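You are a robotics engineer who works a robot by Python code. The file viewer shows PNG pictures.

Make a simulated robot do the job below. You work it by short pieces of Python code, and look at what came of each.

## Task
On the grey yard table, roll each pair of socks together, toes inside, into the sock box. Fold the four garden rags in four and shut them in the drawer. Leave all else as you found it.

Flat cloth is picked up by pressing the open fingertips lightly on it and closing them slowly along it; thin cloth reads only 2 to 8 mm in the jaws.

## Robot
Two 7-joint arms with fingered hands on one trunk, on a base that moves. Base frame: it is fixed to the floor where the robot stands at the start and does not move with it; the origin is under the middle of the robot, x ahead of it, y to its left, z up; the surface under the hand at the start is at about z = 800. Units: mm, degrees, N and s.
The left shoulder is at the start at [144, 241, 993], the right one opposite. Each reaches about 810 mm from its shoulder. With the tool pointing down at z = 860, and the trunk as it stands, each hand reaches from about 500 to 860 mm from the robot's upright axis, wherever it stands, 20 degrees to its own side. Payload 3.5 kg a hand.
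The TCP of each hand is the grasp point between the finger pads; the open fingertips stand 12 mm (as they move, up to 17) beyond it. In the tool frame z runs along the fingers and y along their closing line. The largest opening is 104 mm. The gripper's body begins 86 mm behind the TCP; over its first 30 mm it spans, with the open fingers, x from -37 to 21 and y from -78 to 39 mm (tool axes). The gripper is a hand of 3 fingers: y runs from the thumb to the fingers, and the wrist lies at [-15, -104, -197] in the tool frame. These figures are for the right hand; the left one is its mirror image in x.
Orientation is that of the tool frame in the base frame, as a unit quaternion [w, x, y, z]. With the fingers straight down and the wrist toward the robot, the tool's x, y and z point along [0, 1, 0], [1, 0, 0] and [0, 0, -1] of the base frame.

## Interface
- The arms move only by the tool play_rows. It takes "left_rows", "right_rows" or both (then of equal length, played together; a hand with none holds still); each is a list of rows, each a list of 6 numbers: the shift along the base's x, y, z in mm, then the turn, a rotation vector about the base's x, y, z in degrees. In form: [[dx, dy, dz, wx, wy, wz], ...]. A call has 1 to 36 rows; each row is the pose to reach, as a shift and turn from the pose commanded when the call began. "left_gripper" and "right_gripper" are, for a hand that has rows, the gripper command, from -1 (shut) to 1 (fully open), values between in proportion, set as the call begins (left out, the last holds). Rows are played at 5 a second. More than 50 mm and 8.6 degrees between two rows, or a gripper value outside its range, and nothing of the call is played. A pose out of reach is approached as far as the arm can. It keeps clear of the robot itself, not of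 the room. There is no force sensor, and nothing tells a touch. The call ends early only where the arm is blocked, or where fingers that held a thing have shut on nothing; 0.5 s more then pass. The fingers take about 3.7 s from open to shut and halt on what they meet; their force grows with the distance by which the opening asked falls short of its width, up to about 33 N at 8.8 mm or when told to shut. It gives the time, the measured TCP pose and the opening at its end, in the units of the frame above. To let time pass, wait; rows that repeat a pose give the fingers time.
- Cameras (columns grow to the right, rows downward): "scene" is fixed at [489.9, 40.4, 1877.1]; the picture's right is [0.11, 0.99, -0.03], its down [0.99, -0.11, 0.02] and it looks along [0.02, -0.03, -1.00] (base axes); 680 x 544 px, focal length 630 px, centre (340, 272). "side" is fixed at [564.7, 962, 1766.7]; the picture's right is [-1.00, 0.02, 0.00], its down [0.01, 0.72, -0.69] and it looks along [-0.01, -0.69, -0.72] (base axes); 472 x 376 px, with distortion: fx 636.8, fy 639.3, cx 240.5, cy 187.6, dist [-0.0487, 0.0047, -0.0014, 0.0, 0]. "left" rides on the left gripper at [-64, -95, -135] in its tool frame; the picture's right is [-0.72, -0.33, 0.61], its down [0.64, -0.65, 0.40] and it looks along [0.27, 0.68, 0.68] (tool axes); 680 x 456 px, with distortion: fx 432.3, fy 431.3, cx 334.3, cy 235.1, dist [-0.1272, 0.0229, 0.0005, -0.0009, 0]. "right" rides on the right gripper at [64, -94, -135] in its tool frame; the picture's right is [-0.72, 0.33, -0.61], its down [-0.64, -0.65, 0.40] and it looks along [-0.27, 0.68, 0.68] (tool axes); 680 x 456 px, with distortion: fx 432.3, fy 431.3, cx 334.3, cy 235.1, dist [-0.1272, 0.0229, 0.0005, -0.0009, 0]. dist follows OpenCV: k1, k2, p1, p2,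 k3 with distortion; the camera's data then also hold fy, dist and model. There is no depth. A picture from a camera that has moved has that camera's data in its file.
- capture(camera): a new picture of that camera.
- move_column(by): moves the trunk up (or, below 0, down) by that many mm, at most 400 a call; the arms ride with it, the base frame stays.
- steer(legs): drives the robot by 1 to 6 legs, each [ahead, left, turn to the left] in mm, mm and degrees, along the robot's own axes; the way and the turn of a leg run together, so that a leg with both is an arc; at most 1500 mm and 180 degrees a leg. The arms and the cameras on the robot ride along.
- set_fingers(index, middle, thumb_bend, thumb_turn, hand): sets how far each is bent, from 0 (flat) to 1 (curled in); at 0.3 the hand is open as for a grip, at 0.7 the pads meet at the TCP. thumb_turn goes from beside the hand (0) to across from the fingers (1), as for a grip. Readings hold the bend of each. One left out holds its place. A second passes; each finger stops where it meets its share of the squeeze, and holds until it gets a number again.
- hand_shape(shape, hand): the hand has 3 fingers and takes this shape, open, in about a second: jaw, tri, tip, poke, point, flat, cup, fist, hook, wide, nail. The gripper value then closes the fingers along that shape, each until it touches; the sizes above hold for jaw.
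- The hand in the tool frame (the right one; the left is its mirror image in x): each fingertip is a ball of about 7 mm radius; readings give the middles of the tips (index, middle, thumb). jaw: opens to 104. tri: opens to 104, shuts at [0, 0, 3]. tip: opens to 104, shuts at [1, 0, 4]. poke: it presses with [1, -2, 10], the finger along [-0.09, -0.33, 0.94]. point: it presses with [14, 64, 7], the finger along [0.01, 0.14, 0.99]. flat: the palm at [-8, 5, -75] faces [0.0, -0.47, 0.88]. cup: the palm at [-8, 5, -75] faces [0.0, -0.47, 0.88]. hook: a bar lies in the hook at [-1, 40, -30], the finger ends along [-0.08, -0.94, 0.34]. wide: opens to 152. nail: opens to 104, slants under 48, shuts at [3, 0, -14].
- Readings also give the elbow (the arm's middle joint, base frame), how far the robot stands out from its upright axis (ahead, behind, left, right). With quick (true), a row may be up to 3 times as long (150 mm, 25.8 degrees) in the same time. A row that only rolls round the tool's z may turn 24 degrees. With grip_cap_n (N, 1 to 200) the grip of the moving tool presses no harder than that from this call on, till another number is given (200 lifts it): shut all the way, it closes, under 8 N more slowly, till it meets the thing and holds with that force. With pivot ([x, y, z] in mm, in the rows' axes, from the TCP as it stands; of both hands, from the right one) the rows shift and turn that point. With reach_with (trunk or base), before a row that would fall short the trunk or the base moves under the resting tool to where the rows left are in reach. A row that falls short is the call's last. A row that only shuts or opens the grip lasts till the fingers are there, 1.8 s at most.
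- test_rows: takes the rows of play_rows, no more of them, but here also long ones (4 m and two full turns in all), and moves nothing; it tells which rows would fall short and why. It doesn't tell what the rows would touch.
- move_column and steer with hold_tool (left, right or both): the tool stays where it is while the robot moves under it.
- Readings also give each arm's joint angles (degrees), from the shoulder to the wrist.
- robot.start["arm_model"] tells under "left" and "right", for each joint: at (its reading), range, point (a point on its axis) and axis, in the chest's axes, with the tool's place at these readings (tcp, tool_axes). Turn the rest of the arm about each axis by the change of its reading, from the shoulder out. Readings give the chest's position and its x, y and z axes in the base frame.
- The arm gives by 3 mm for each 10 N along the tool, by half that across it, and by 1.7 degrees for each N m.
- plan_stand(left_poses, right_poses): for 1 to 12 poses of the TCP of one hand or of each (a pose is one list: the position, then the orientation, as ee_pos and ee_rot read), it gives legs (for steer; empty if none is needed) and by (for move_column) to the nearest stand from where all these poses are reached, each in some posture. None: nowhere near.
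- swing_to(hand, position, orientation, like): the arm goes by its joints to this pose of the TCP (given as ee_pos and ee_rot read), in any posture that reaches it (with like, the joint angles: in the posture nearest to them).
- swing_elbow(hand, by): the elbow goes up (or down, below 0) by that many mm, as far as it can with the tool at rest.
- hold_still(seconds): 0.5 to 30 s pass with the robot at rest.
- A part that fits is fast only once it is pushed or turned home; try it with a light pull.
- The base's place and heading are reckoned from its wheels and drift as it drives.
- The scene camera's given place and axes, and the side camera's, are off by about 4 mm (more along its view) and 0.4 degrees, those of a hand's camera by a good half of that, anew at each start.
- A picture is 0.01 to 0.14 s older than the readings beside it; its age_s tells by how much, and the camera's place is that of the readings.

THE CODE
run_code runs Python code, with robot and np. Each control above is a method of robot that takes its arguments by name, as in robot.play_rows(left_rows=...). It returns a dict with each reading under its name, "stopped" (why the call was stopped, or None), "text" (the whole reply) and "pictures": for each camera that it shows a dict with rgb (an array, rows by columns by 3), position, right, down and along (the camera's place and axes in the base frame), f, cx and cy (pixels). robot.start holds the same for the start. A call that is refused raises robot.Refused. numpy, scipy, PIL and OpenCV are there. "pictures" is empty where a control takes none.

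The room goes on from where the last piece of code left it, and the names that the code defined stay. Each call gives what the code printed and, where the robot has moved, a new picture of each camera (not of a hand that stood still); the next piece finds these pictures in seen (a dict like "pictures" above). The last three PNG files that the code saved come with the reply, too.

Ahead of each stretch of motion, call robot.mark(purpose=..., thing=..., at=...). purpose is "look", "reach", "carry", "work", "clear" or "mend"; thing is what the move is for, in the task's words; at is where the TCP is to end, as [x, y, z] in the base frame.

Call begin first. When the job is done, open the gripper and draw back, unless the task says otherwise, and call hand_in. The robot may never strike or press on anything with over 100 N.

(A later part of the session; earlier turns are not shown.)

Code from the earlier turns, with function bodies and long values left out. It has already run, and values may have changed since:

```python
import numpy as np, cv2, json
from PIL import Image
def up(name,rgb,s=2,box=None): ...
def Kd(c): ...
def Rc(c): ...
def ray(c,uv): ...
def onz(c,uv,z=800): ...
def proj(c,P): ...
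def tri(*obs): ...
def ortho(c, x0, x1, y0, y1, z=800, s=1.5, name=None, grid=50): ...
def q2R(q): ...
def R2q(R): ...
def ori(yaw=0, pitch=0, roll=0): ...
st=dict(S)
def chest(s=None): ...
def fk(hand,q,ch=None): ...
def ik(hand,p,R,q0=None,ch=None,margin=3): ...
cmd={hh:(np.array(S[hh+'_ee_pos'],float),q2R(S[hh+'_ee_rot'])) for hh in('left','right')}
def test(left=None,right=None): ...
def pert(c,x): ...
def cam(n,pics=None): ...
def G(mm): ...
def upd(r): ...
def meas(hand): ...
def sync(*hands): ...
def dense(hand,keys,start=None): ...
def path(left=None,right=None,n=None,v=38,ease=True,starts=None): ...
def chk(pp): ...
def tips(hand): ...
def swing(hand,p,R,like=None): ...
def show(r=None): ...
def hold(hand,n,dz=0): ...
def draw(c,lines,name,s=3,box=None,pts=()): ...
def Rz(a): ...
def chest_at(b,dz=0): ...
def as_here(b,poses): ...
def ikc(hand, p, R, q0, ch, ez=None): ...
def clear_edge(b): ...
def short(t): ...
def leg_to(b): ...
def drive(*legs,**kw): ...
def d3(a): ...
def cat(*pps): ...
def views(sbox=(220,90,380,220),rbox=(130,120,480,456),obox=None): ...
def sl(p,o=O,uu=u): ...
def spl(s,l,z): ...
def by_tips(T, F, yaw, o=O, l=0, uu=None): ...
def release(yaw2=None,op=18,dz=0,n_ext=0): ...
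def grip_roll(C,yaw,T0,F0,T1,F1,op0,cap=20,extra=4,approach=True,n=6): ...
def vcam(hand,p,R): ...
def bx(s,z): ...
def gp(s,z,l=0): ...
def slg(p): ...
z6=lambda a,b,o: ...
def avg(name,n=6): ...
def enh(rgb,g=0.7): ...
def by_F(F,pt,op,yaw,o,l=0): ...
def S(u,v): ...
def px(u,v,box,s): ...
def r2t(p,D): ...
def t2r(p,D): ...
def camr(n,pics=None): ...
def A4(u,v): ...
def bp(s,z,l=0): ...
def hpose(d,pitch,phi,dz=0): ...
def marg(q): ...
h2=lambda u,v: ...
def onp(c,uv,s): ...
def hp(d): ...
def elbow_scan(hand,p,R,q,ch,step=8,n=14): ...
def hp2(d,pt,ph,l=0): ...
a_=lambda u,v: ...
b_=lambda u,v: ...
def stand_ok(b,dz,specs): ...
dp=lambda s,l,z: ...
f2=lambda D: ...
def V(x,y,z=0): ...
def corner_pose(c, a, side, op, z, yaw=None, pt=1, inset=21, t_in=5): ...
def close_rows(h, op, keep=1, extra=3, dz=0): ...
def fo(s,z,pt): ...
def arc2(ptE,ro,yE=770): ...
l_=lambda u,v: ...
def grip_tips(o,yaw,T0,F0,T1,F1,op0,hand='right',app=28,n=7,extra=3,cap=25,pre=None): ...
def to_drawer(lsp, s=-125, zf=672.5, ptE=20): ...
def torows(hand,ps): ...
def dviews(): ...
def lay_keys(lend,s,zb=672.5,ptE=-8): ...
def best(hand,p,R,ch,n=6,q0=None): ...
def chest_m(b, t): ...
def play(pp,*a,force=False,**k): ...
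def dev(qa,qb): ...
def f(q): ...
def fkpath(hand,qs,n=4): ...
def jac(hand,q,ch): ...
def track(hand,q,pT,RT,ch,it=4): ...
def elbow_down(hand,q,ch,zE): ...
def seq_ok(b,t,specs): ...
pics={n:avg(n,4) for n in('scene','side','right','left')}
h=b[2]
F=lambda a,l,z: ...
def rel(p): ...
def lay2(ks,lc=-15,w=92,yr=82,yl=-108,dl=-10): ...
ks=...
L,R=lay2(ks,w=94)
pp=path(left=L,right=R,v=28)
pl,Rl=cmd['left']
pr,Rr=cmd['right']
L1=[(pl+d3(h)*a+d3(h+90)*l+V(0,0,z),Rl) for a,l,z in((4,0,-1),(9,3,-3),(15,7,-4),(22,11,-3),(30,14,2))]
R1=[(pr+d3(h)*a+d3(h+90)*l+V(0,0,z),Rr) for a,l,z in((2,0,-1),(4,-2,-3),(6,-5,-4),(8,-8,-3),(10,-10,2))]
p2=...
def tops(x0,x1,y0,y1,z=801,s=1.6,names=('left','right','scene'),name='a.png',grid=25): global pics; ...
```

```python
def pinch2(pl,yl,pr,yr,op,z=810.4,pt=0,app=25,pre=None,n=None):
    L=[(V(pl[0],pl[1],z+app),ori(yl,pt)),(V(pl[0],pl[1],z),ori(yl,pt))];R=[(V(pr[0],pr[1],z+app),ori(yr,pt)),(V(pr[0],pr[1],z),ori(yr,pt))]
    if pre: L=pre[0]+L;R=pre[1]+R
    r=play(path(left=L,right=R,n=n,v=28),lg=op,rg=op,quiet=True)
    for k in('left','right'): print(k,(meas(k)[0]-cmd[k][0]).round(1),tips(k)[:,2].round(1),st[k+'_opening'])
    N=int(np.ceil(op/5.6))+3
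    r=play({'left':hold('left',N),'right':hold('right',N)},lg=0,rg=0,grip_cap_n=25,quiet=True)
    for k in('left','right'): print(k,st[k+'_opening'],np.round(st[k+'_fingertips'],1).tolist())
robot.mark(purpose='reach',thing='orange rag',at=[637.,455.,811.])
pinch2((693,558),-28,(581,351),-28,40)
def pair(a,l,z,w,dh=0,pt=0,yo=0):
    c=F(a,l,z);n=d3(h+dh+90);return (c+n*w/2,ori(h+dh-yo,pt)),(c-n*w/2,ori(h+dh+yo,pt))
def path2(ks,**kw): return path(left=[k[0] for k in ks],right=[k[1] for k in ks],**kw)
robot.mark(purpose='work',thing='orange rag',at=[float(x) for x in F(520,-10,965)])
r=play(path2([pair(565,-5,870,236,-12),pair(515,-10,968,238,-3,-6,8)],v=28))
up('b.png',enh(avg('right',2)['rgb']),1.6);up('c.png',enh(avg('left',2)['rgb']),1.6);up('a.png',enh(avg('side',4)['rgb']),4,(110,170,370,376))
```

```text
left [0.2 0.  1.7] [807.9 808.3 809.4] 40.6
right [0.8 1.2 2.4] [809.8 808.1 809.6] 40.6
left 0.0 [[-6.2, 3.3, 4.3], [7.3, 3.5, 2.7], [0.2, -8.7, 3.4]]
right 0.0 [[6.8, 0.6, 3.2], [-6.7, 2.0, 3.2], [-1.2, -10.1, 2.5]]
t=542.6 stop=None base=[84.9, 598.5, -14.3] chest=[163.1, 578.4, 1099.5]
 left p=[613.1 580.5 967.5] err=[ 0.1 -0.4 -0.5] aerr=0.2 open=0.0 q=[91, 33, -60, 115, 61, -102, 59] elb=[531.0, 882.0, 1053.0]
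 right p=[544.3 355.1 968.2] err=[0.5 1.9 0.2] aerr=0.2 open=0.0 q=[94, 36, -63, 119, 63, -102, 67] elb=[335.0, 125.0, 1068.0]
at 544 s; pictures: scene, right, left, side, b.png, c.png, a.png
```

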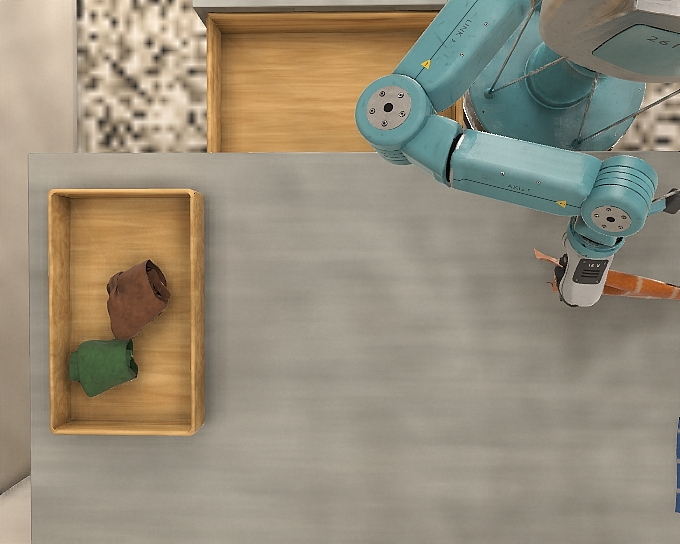

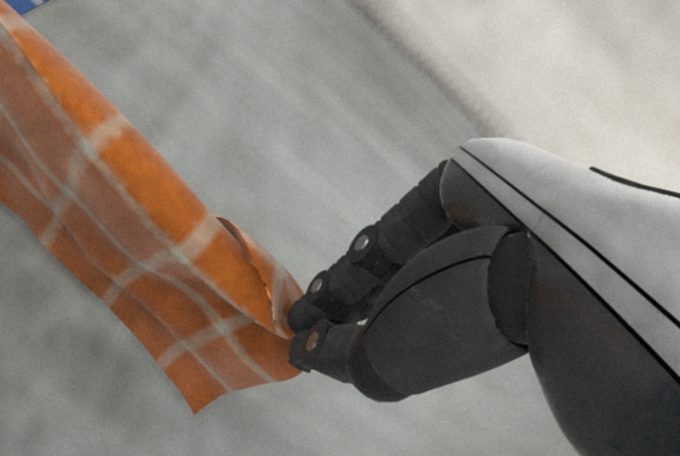

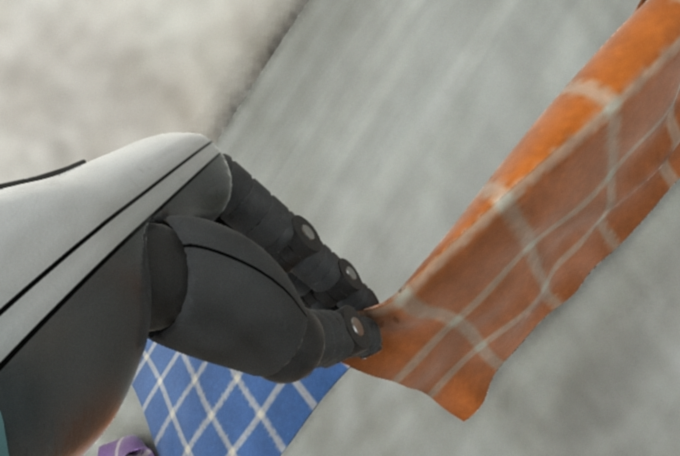

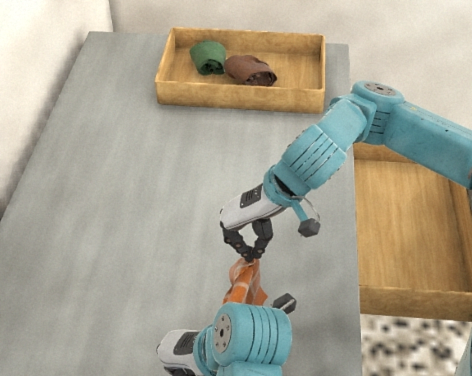

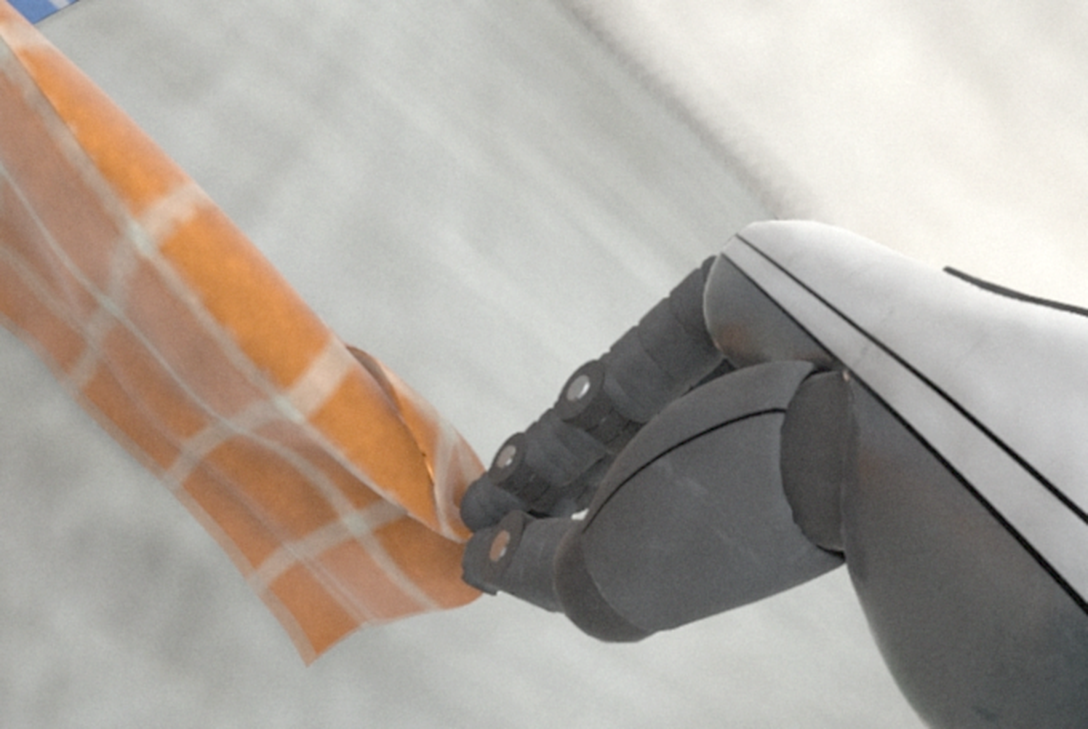

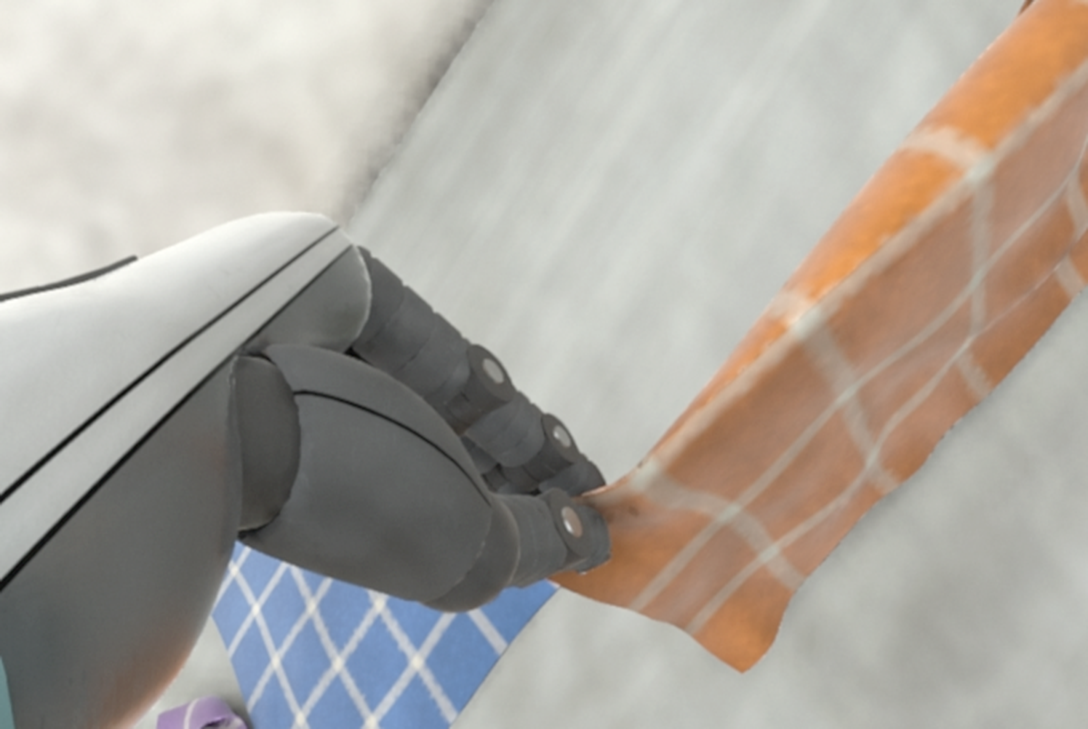

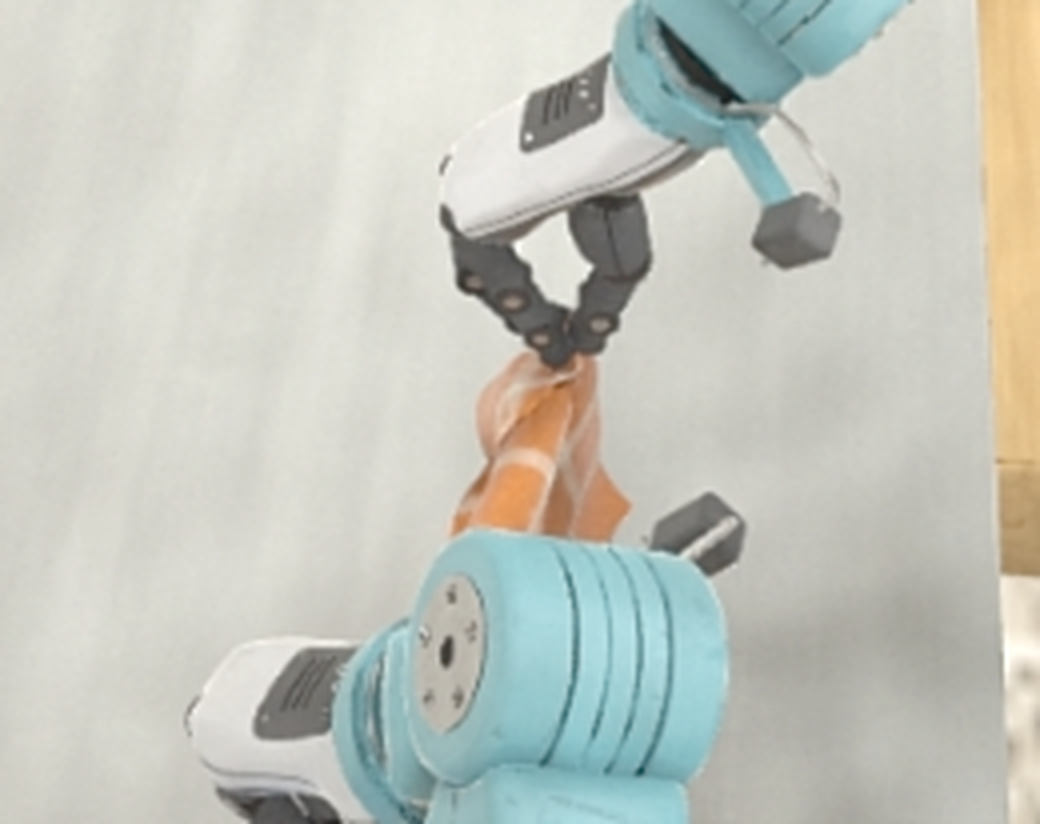

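```python
ks=[pair(600,-10,968,238,0,0,6),pair(645,-10,945,238,0,8,4),pair(622,-10,905,238,0,12,4),pair(565,-10,858,238,0,12,4),pair(505,-10,824,238,0,8,4)]
pp=path2(ks,v=24)
robot.mark(purpose='work',thing='orange rag',at=[float(x) for x in F(505,-10,824)])
r=play(pp)
tops(480,780,280,650,grid=50,z=806);up('b.png',enh(pics['right']['rgb']),1.6);up('c.png',enh(pics['left']['rgb']),1.6)
```

```text
t=547.3 stop=None base=[85.0, 598.5, -14.3] chest=[163.2, 578.5, 1099.0]
 left p=[597.8 584.6 824.2] err=[ 0.5 -0.4  0.2] aerr=0.3 open=0.0 q=[70, 38, -74, 129, 22, -91, 76] elb=[491.0, 916.0, 963.0]
 right p=[540.4 356.1 823.7] err=[ 0.3  2.1 -0.3] aerr=0.4 open=0.0 q=[74, 42, -78, 130, 24, -87, 78] elb=[287.0, 112.0, 980.0]
at 551 s; pictures: scene, right, left, side, a.png, b.png, c.png
```

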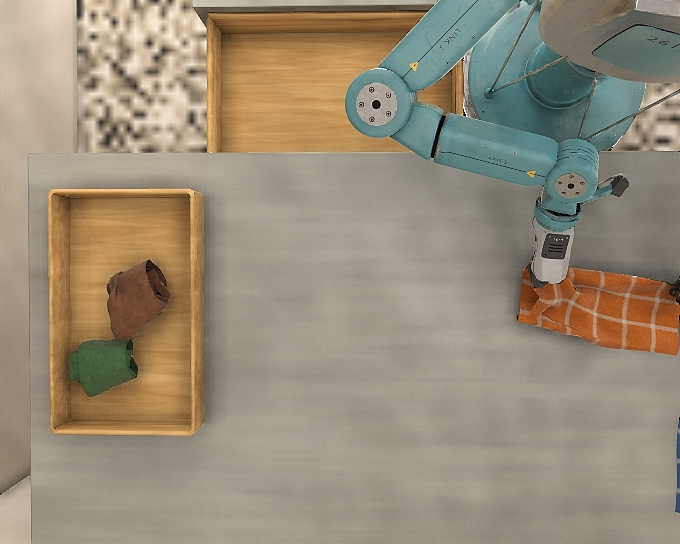

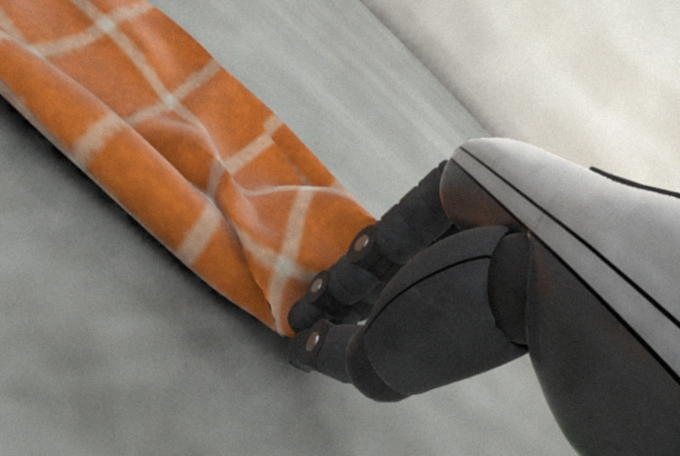

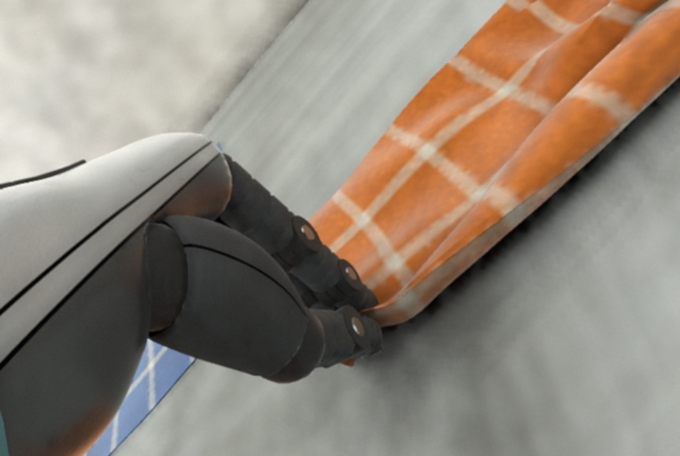

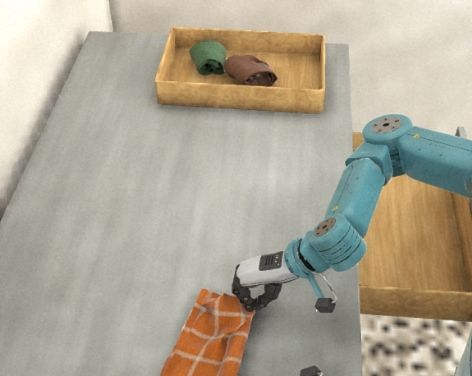

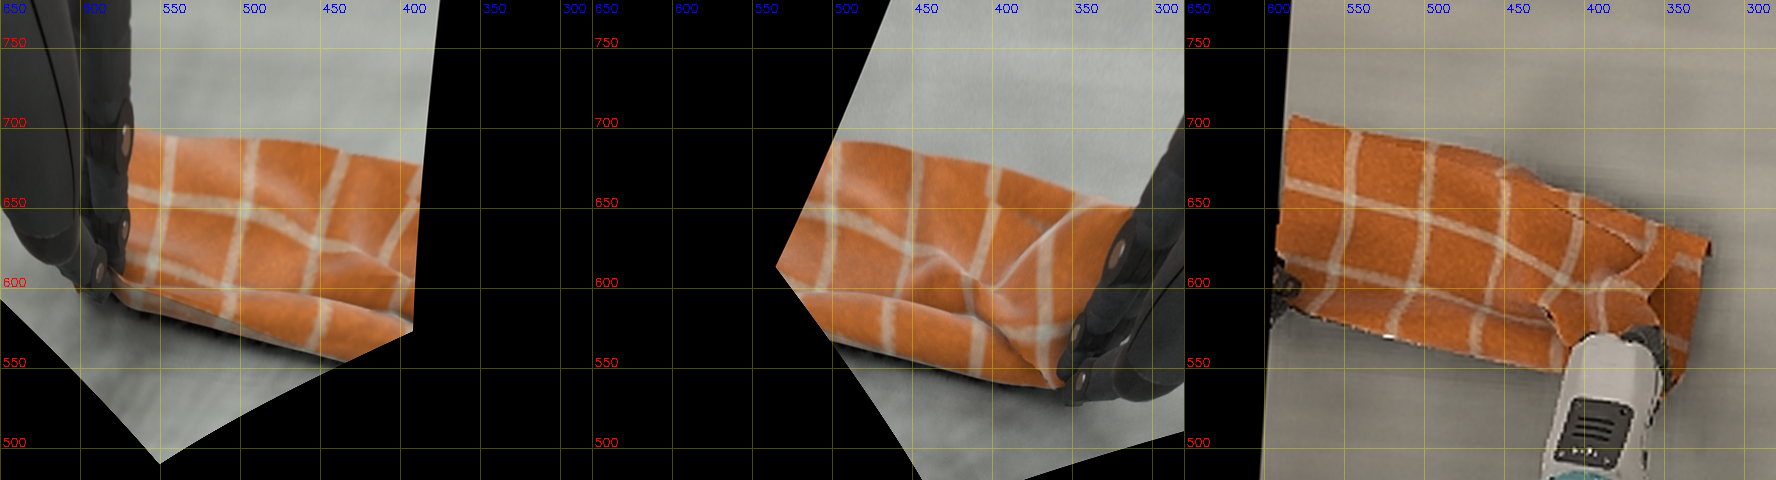

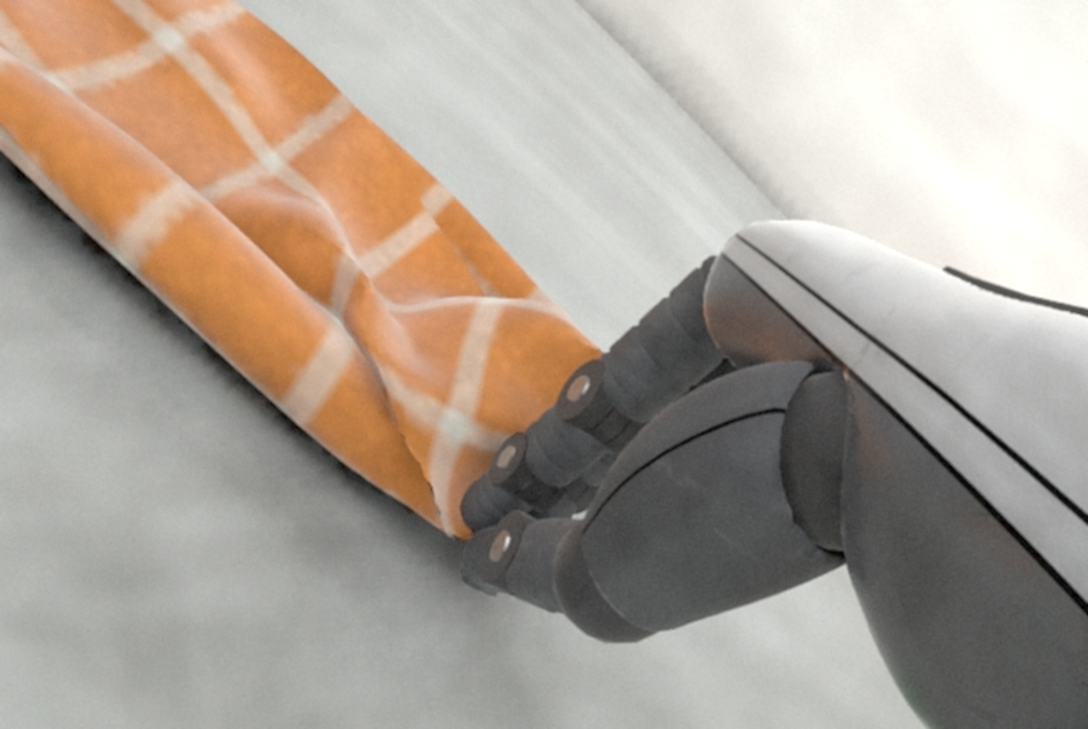

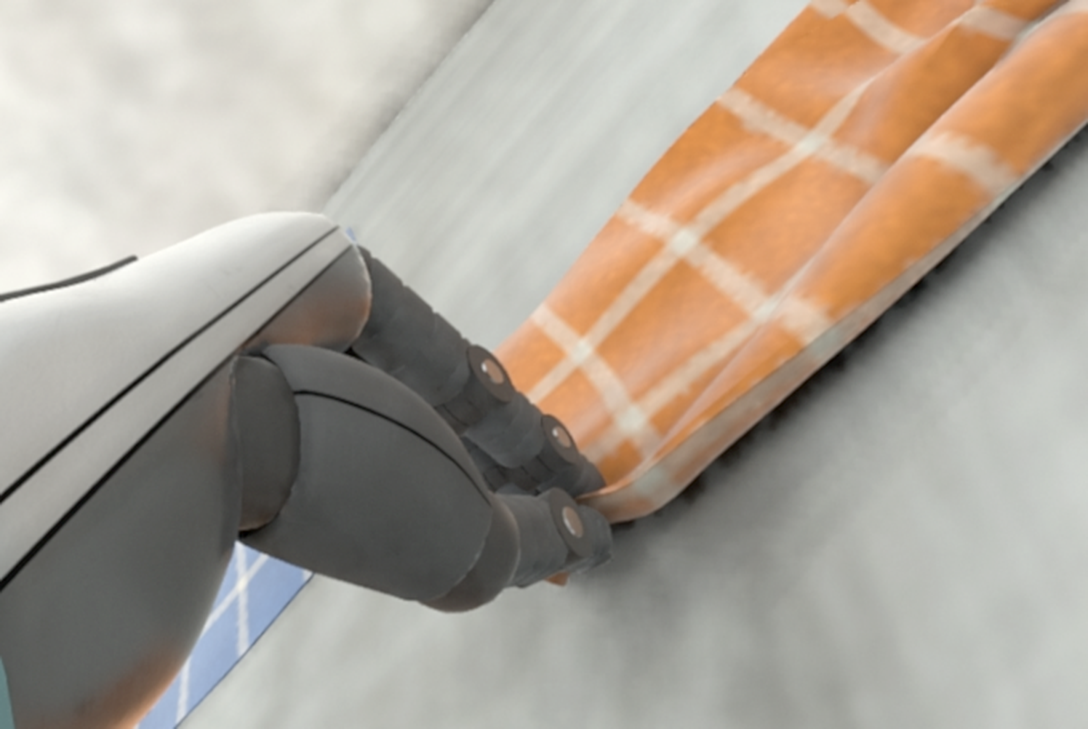

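```python
k0=[pair(505-a,-10,z,238,0,8,4) for a,z in((3,823),(7,822),(11,822),(15,822),(18,825))]
p1={'left':[k[0] for k in k0],'right':[k[1] for k in k0]}
p2=path(left=[(k0[-1][0][0]+V(0,0,45),ori(h-12,4)),(F(520,105,905),ori(h-60,0))],right=[(k0[-1][1][0]+V(0,0,45),ori(h+12,4)),(F(545,-190,915),ori(h+45,-4))],starts={'left':k0[-1][0],'right':k0[-1][1]})
robot.mark(purpose='clear',thing='orange rag',at=[float(x) for x in F(530,-40,910)])
r=play(cat(p1,p2),lg=36,rg=36)
tops(480,780,280,650,grid=50,z=806);up('b.png',enh(pics['right']['rgb']),1.6);up('c.png',enh(pics['left']['rgb']),1.6)
```

```text
t=554.0 stop=None base=[84.9, 598.5, -14.3] chest=[163.4, 578.5, 1098.8]
 left p=[611.1 577.9 904.8] err=[ 0.2  0.4 -0.2] aerr=0.2 open=36.4 q=[85, 44, -65, 111, 80, -69, 3] elb=[506.0, 938.0, 1031.0]
 right p=[564.8 286.4 914.7] err=[ 0.5  1.3 -0.3] aerr=0.2 open=36.7 q=[88, 52, -66, 108, 80, -72, 8] elb=[268.0, 77.0, 1052.0]
at 554 s; pictures: scene, right, left, side, a.png, b.png, c.png
```

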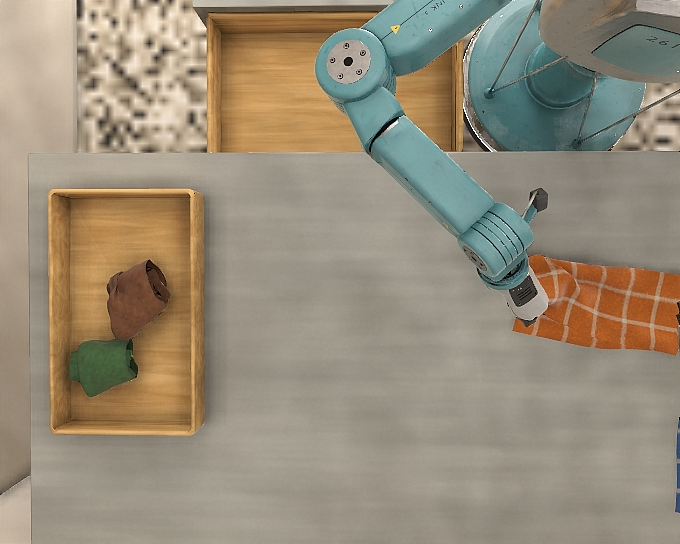

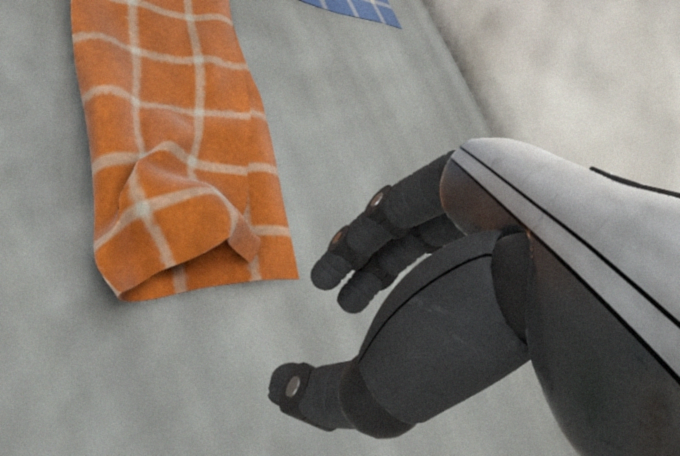

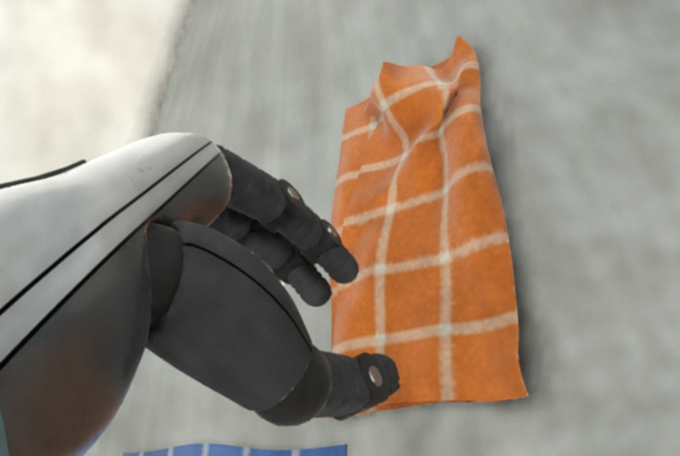

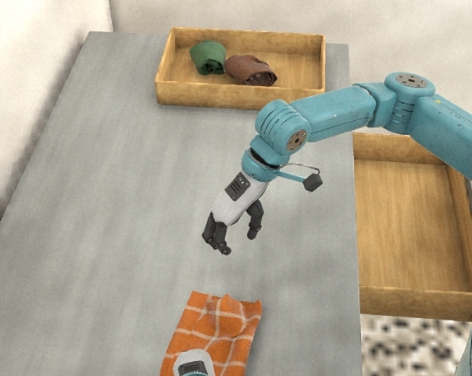

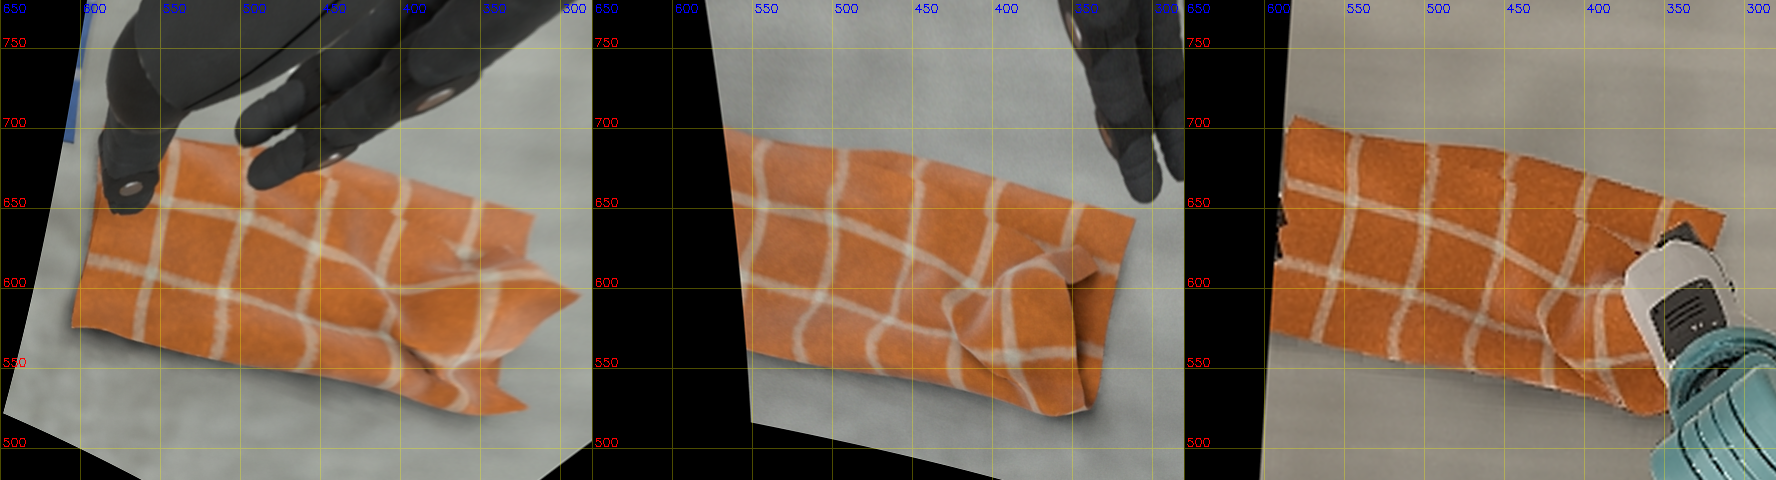

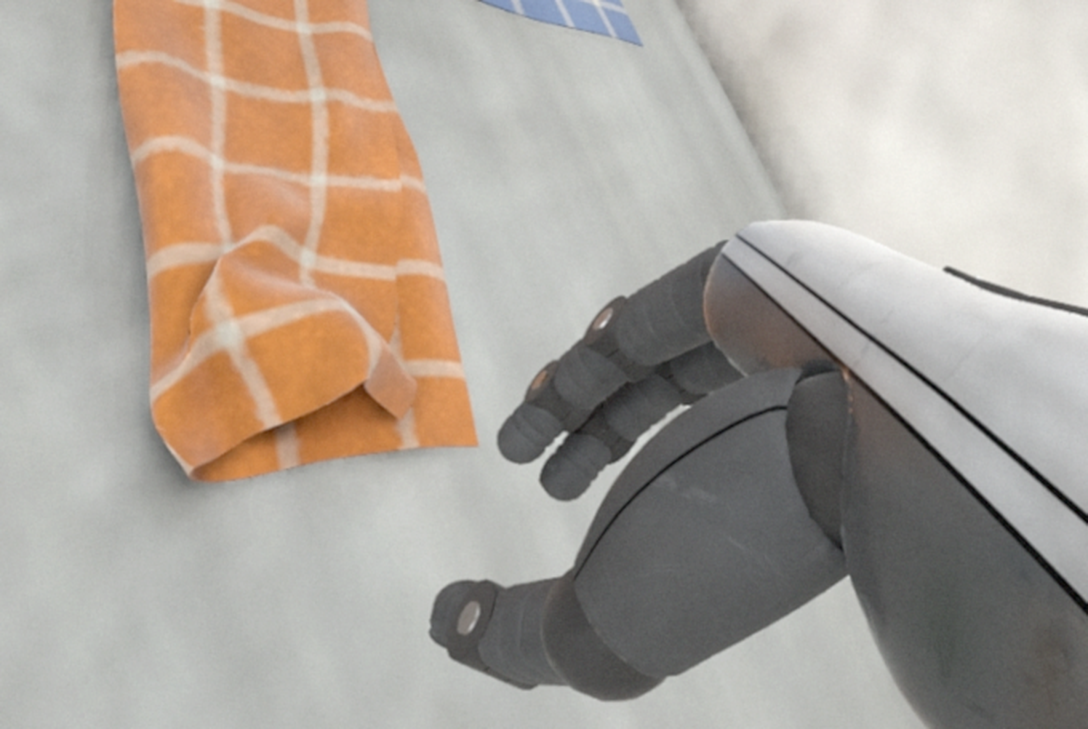

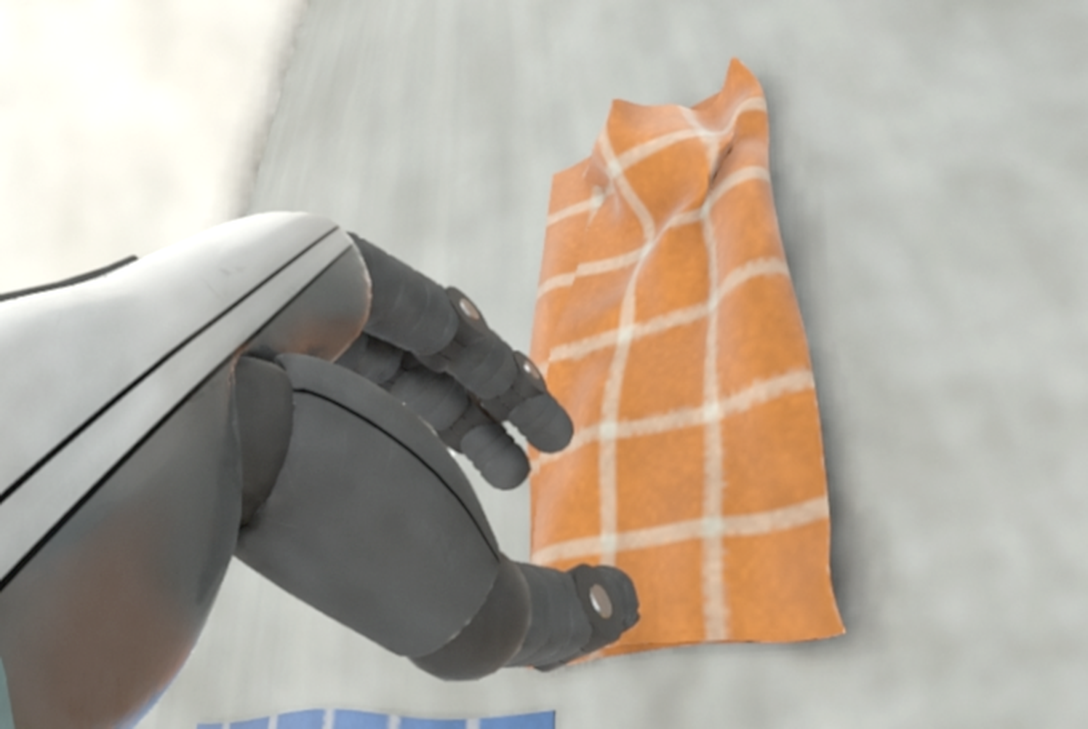

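```python
rc,lc=pics['right'],pics['left'];sd=camr('side',{'side':avg('side',6)})
print('peak',tri((rc,(229,226)),(lc,(385,62))),tri((rc,(226,241)),(lc,(385,62))))
print('cross',tri((rc,(141,208)),(lc,(444,85))))
print('bottom corner',tri((rc,(298,279)),(lc,(346,109))),onz(rc,(298,279),801))
print('tip',onz(rc,(249,261),806),onz(rc,(249,261),815),onz(rc,(261,242),804))
up('a.png',enh(rc['rgb']),5,(70,120,310,320));up('b.png',enh(lc['rgb']),6,(320,20,500,200));up('c.png',enh(sd['rgb']),10,(165,275,275,365))
```

```text
peak (array([582.7, 351.4, 846.5]), [1.4, 1.4]) (array([582.4, 344.7, 841. ]), [0.5, 0.5])
cross (array([551.5, 383.2, 819.6]), [0.2, 0.2])
bottom corner (array([646.8, 310.6, 801.1]), [0.4, 0.4]) [646.48014955 310.65293889 801.        ]
tip [611.88391027 334.63379431 806.        ] [606.35320005 333.26948921 815.        ] [628.4828284  344.87935898 804.        ]
at 554 s; pictures: a.png, b.png, c.png
```

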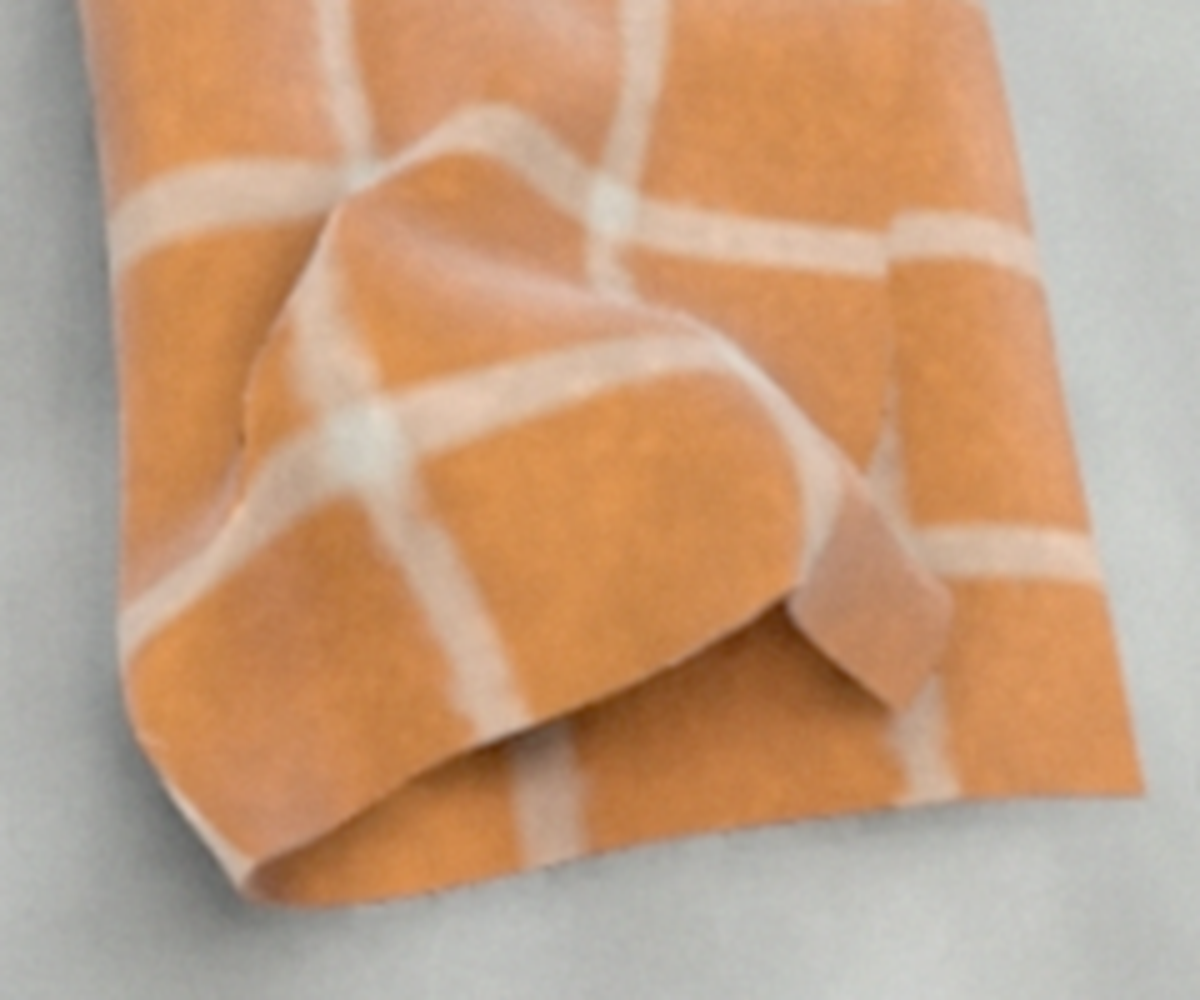

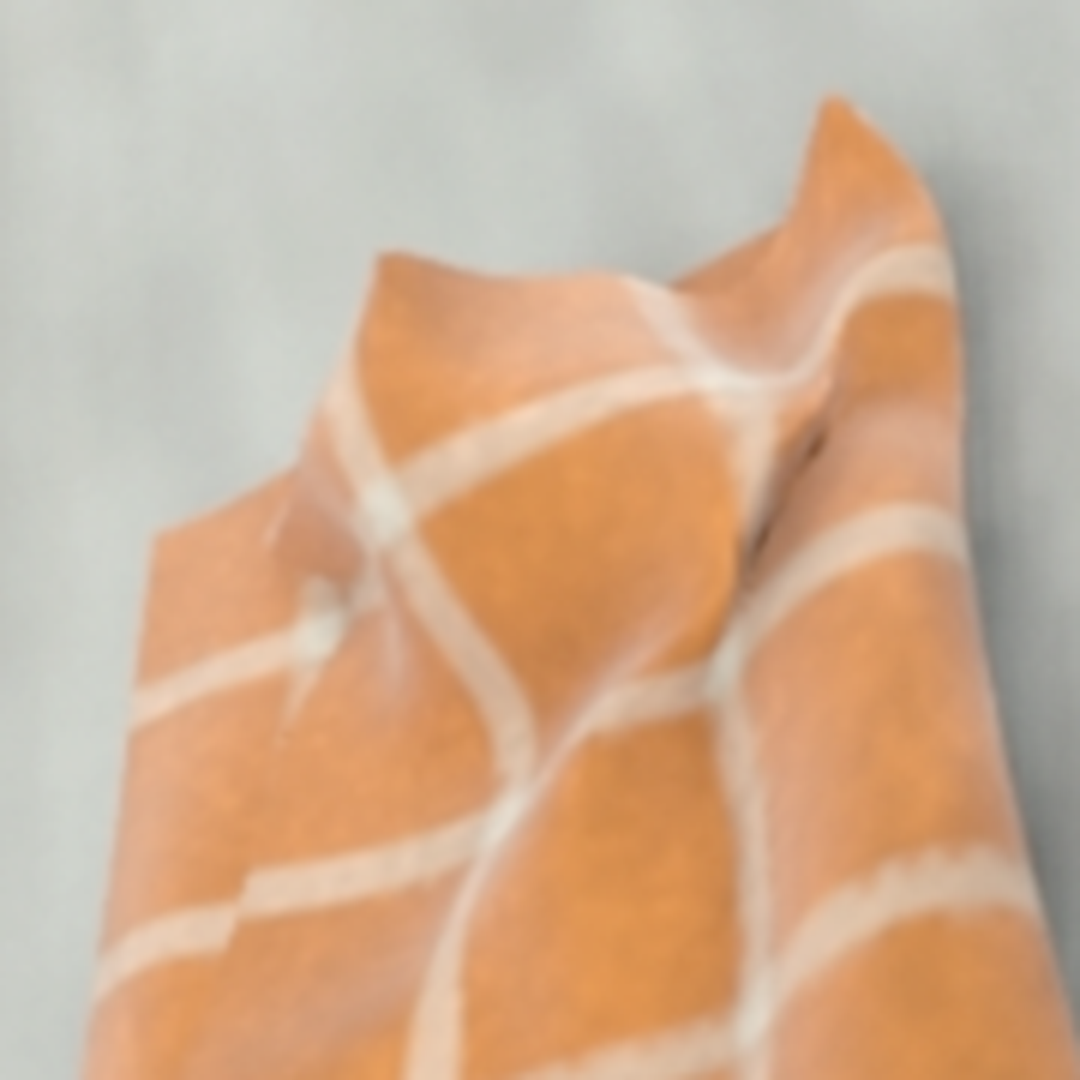

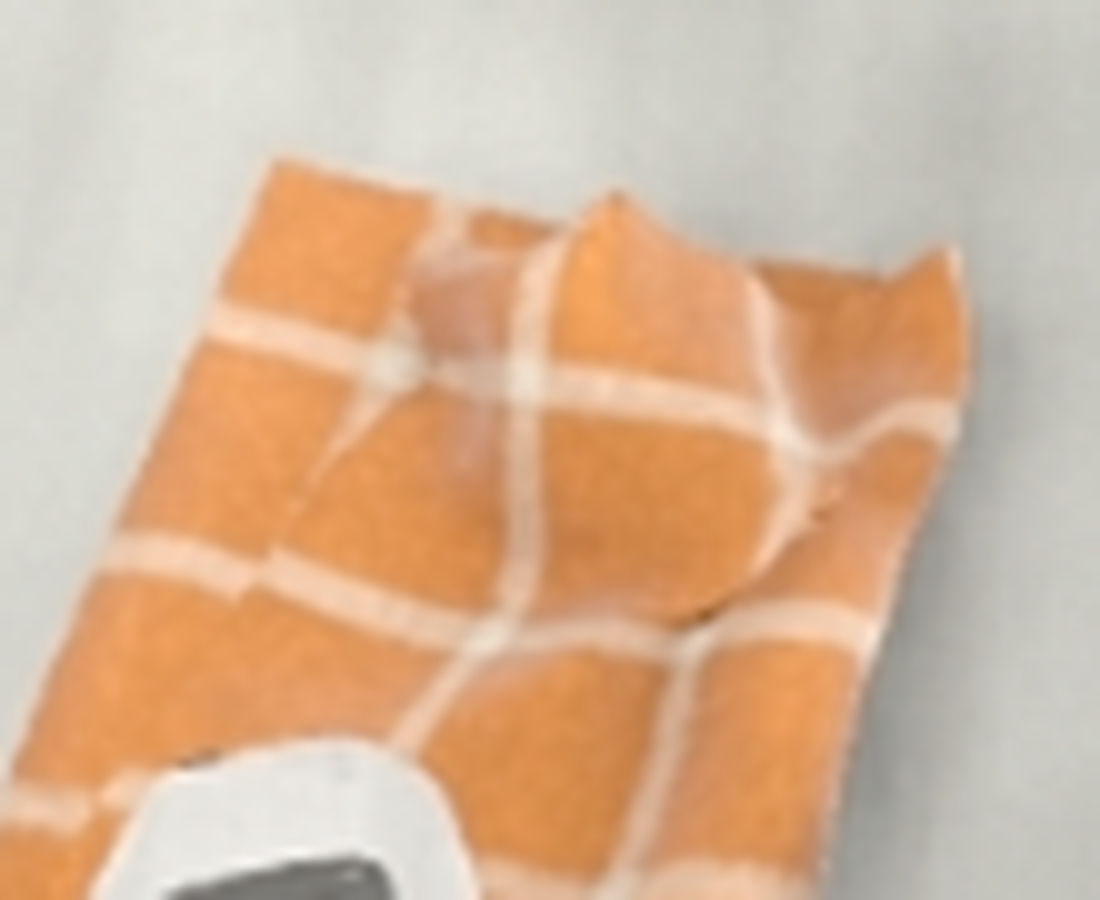

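```python
print('bottom corner',tri((rc,(298,279)),(sd,(192,290.5))))
print('tip',tri((rc,(248.6,261.6)),(sd,(207,299.5))),tri((rc,(248.6,261.6)),(sd,(207,299.5)),(lc,(320+297/6,20+465/6))))
print('far edge pt',tri((rc,(260,242)),(sd,(205,305)),(lc,(320+270/6,20+540/6))))
print('stripe end',tri((rc,(228.5,238)),(sd,(220,299)),(lc,(320+345/6,20+355/6))))
print('stripe cross',tri((rc,(214,190)),(sd,(217.3,312)),(lc,(320+385/6,20+510/6))))
print('2nd stripe end',tri((rc,(170,266)),(sd,(240,302)),(lc,(320+640/6,20+277/6))))
print('peak',tri((sd,(226.2,294)),(lc,(385,62))),proj(rc,tri((sd,(226.2,294)),(lc,(385,62)))[0]))
```

```text
bottom corner (array([646.9, 310.5, 800.7]), [0.2, 0.2])
tip (array([616.1, 333.4, 803.3]), [3.0, 3.0]) (array([615. , 333.6, 809. ]), [4.7, 3.3, 3.5])
far edge pt (array([622.3, 345. , 811.1]), [1.5, 2.9, 1.7])
stripe end (array([593.4, 348.3, 831.8]), [3.3, 0.7, 3.3])
stripe cross (array([596.2, 378.8, 832.5]), [2.8, 2.4, 1.5])
2nd stripe end (array([557.7, 345.3, 815.6]), [2.0, 1.7, 0.7])
peak (array([582.8, 345. , 841.5]), [0.0, 0.0]) [227.55029664 239.85992266]
at 554 s; pictures: none, as the robot has not moved
```

```python
Rg=ori(-18,0,45);u=d3(-18);nn=d3(72)
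Pg=V(606,350,820)
pp=path(right=[(Pg-nn*45+V(0,0,40),ori(-5,0,32)),(Pg-nn*32+V(0,0,3),Rg),(Pg,Rg)],v=20)
robot.mark(purpose='mend',thing='orange rag',at=[float(x) for x in Pg])
r=play(pp,rg=24)
print(tips('right').round(1))
up('b.png',enh(avg('right',2)['rgb']),1.6);up('c.png',enh(avg('left',2)['rgb']),3,(250,0,550,220))
```

```text
t=558.6 stop=None base=[84.9, 598.5, -14.3] chest=[163.2, 578.4, 1099.2]
 left p=[610.9 578.  904.6] err=[ 0.   0.5 -0.4] aerr=0.2 open=36.4 q=[84, 44, -65, 111, 80, -68, 3] elb=[506.0, 938.0, 1031.0]
 right p=[606.1 351.  819.6] err=[ 0.1  1.  -0.4] aerr=0.2 open=24.9 q=[56, 50, -58, 110, 46, -39, 77] elb=[222.0, 94.0, 949.0]
[[625.9 352.  820.8]
 [622.4 340.  808.7]
 [587.5 359.3 817.1]]
at 559 s; pictures: scene, right, side, b.png, c.png
```

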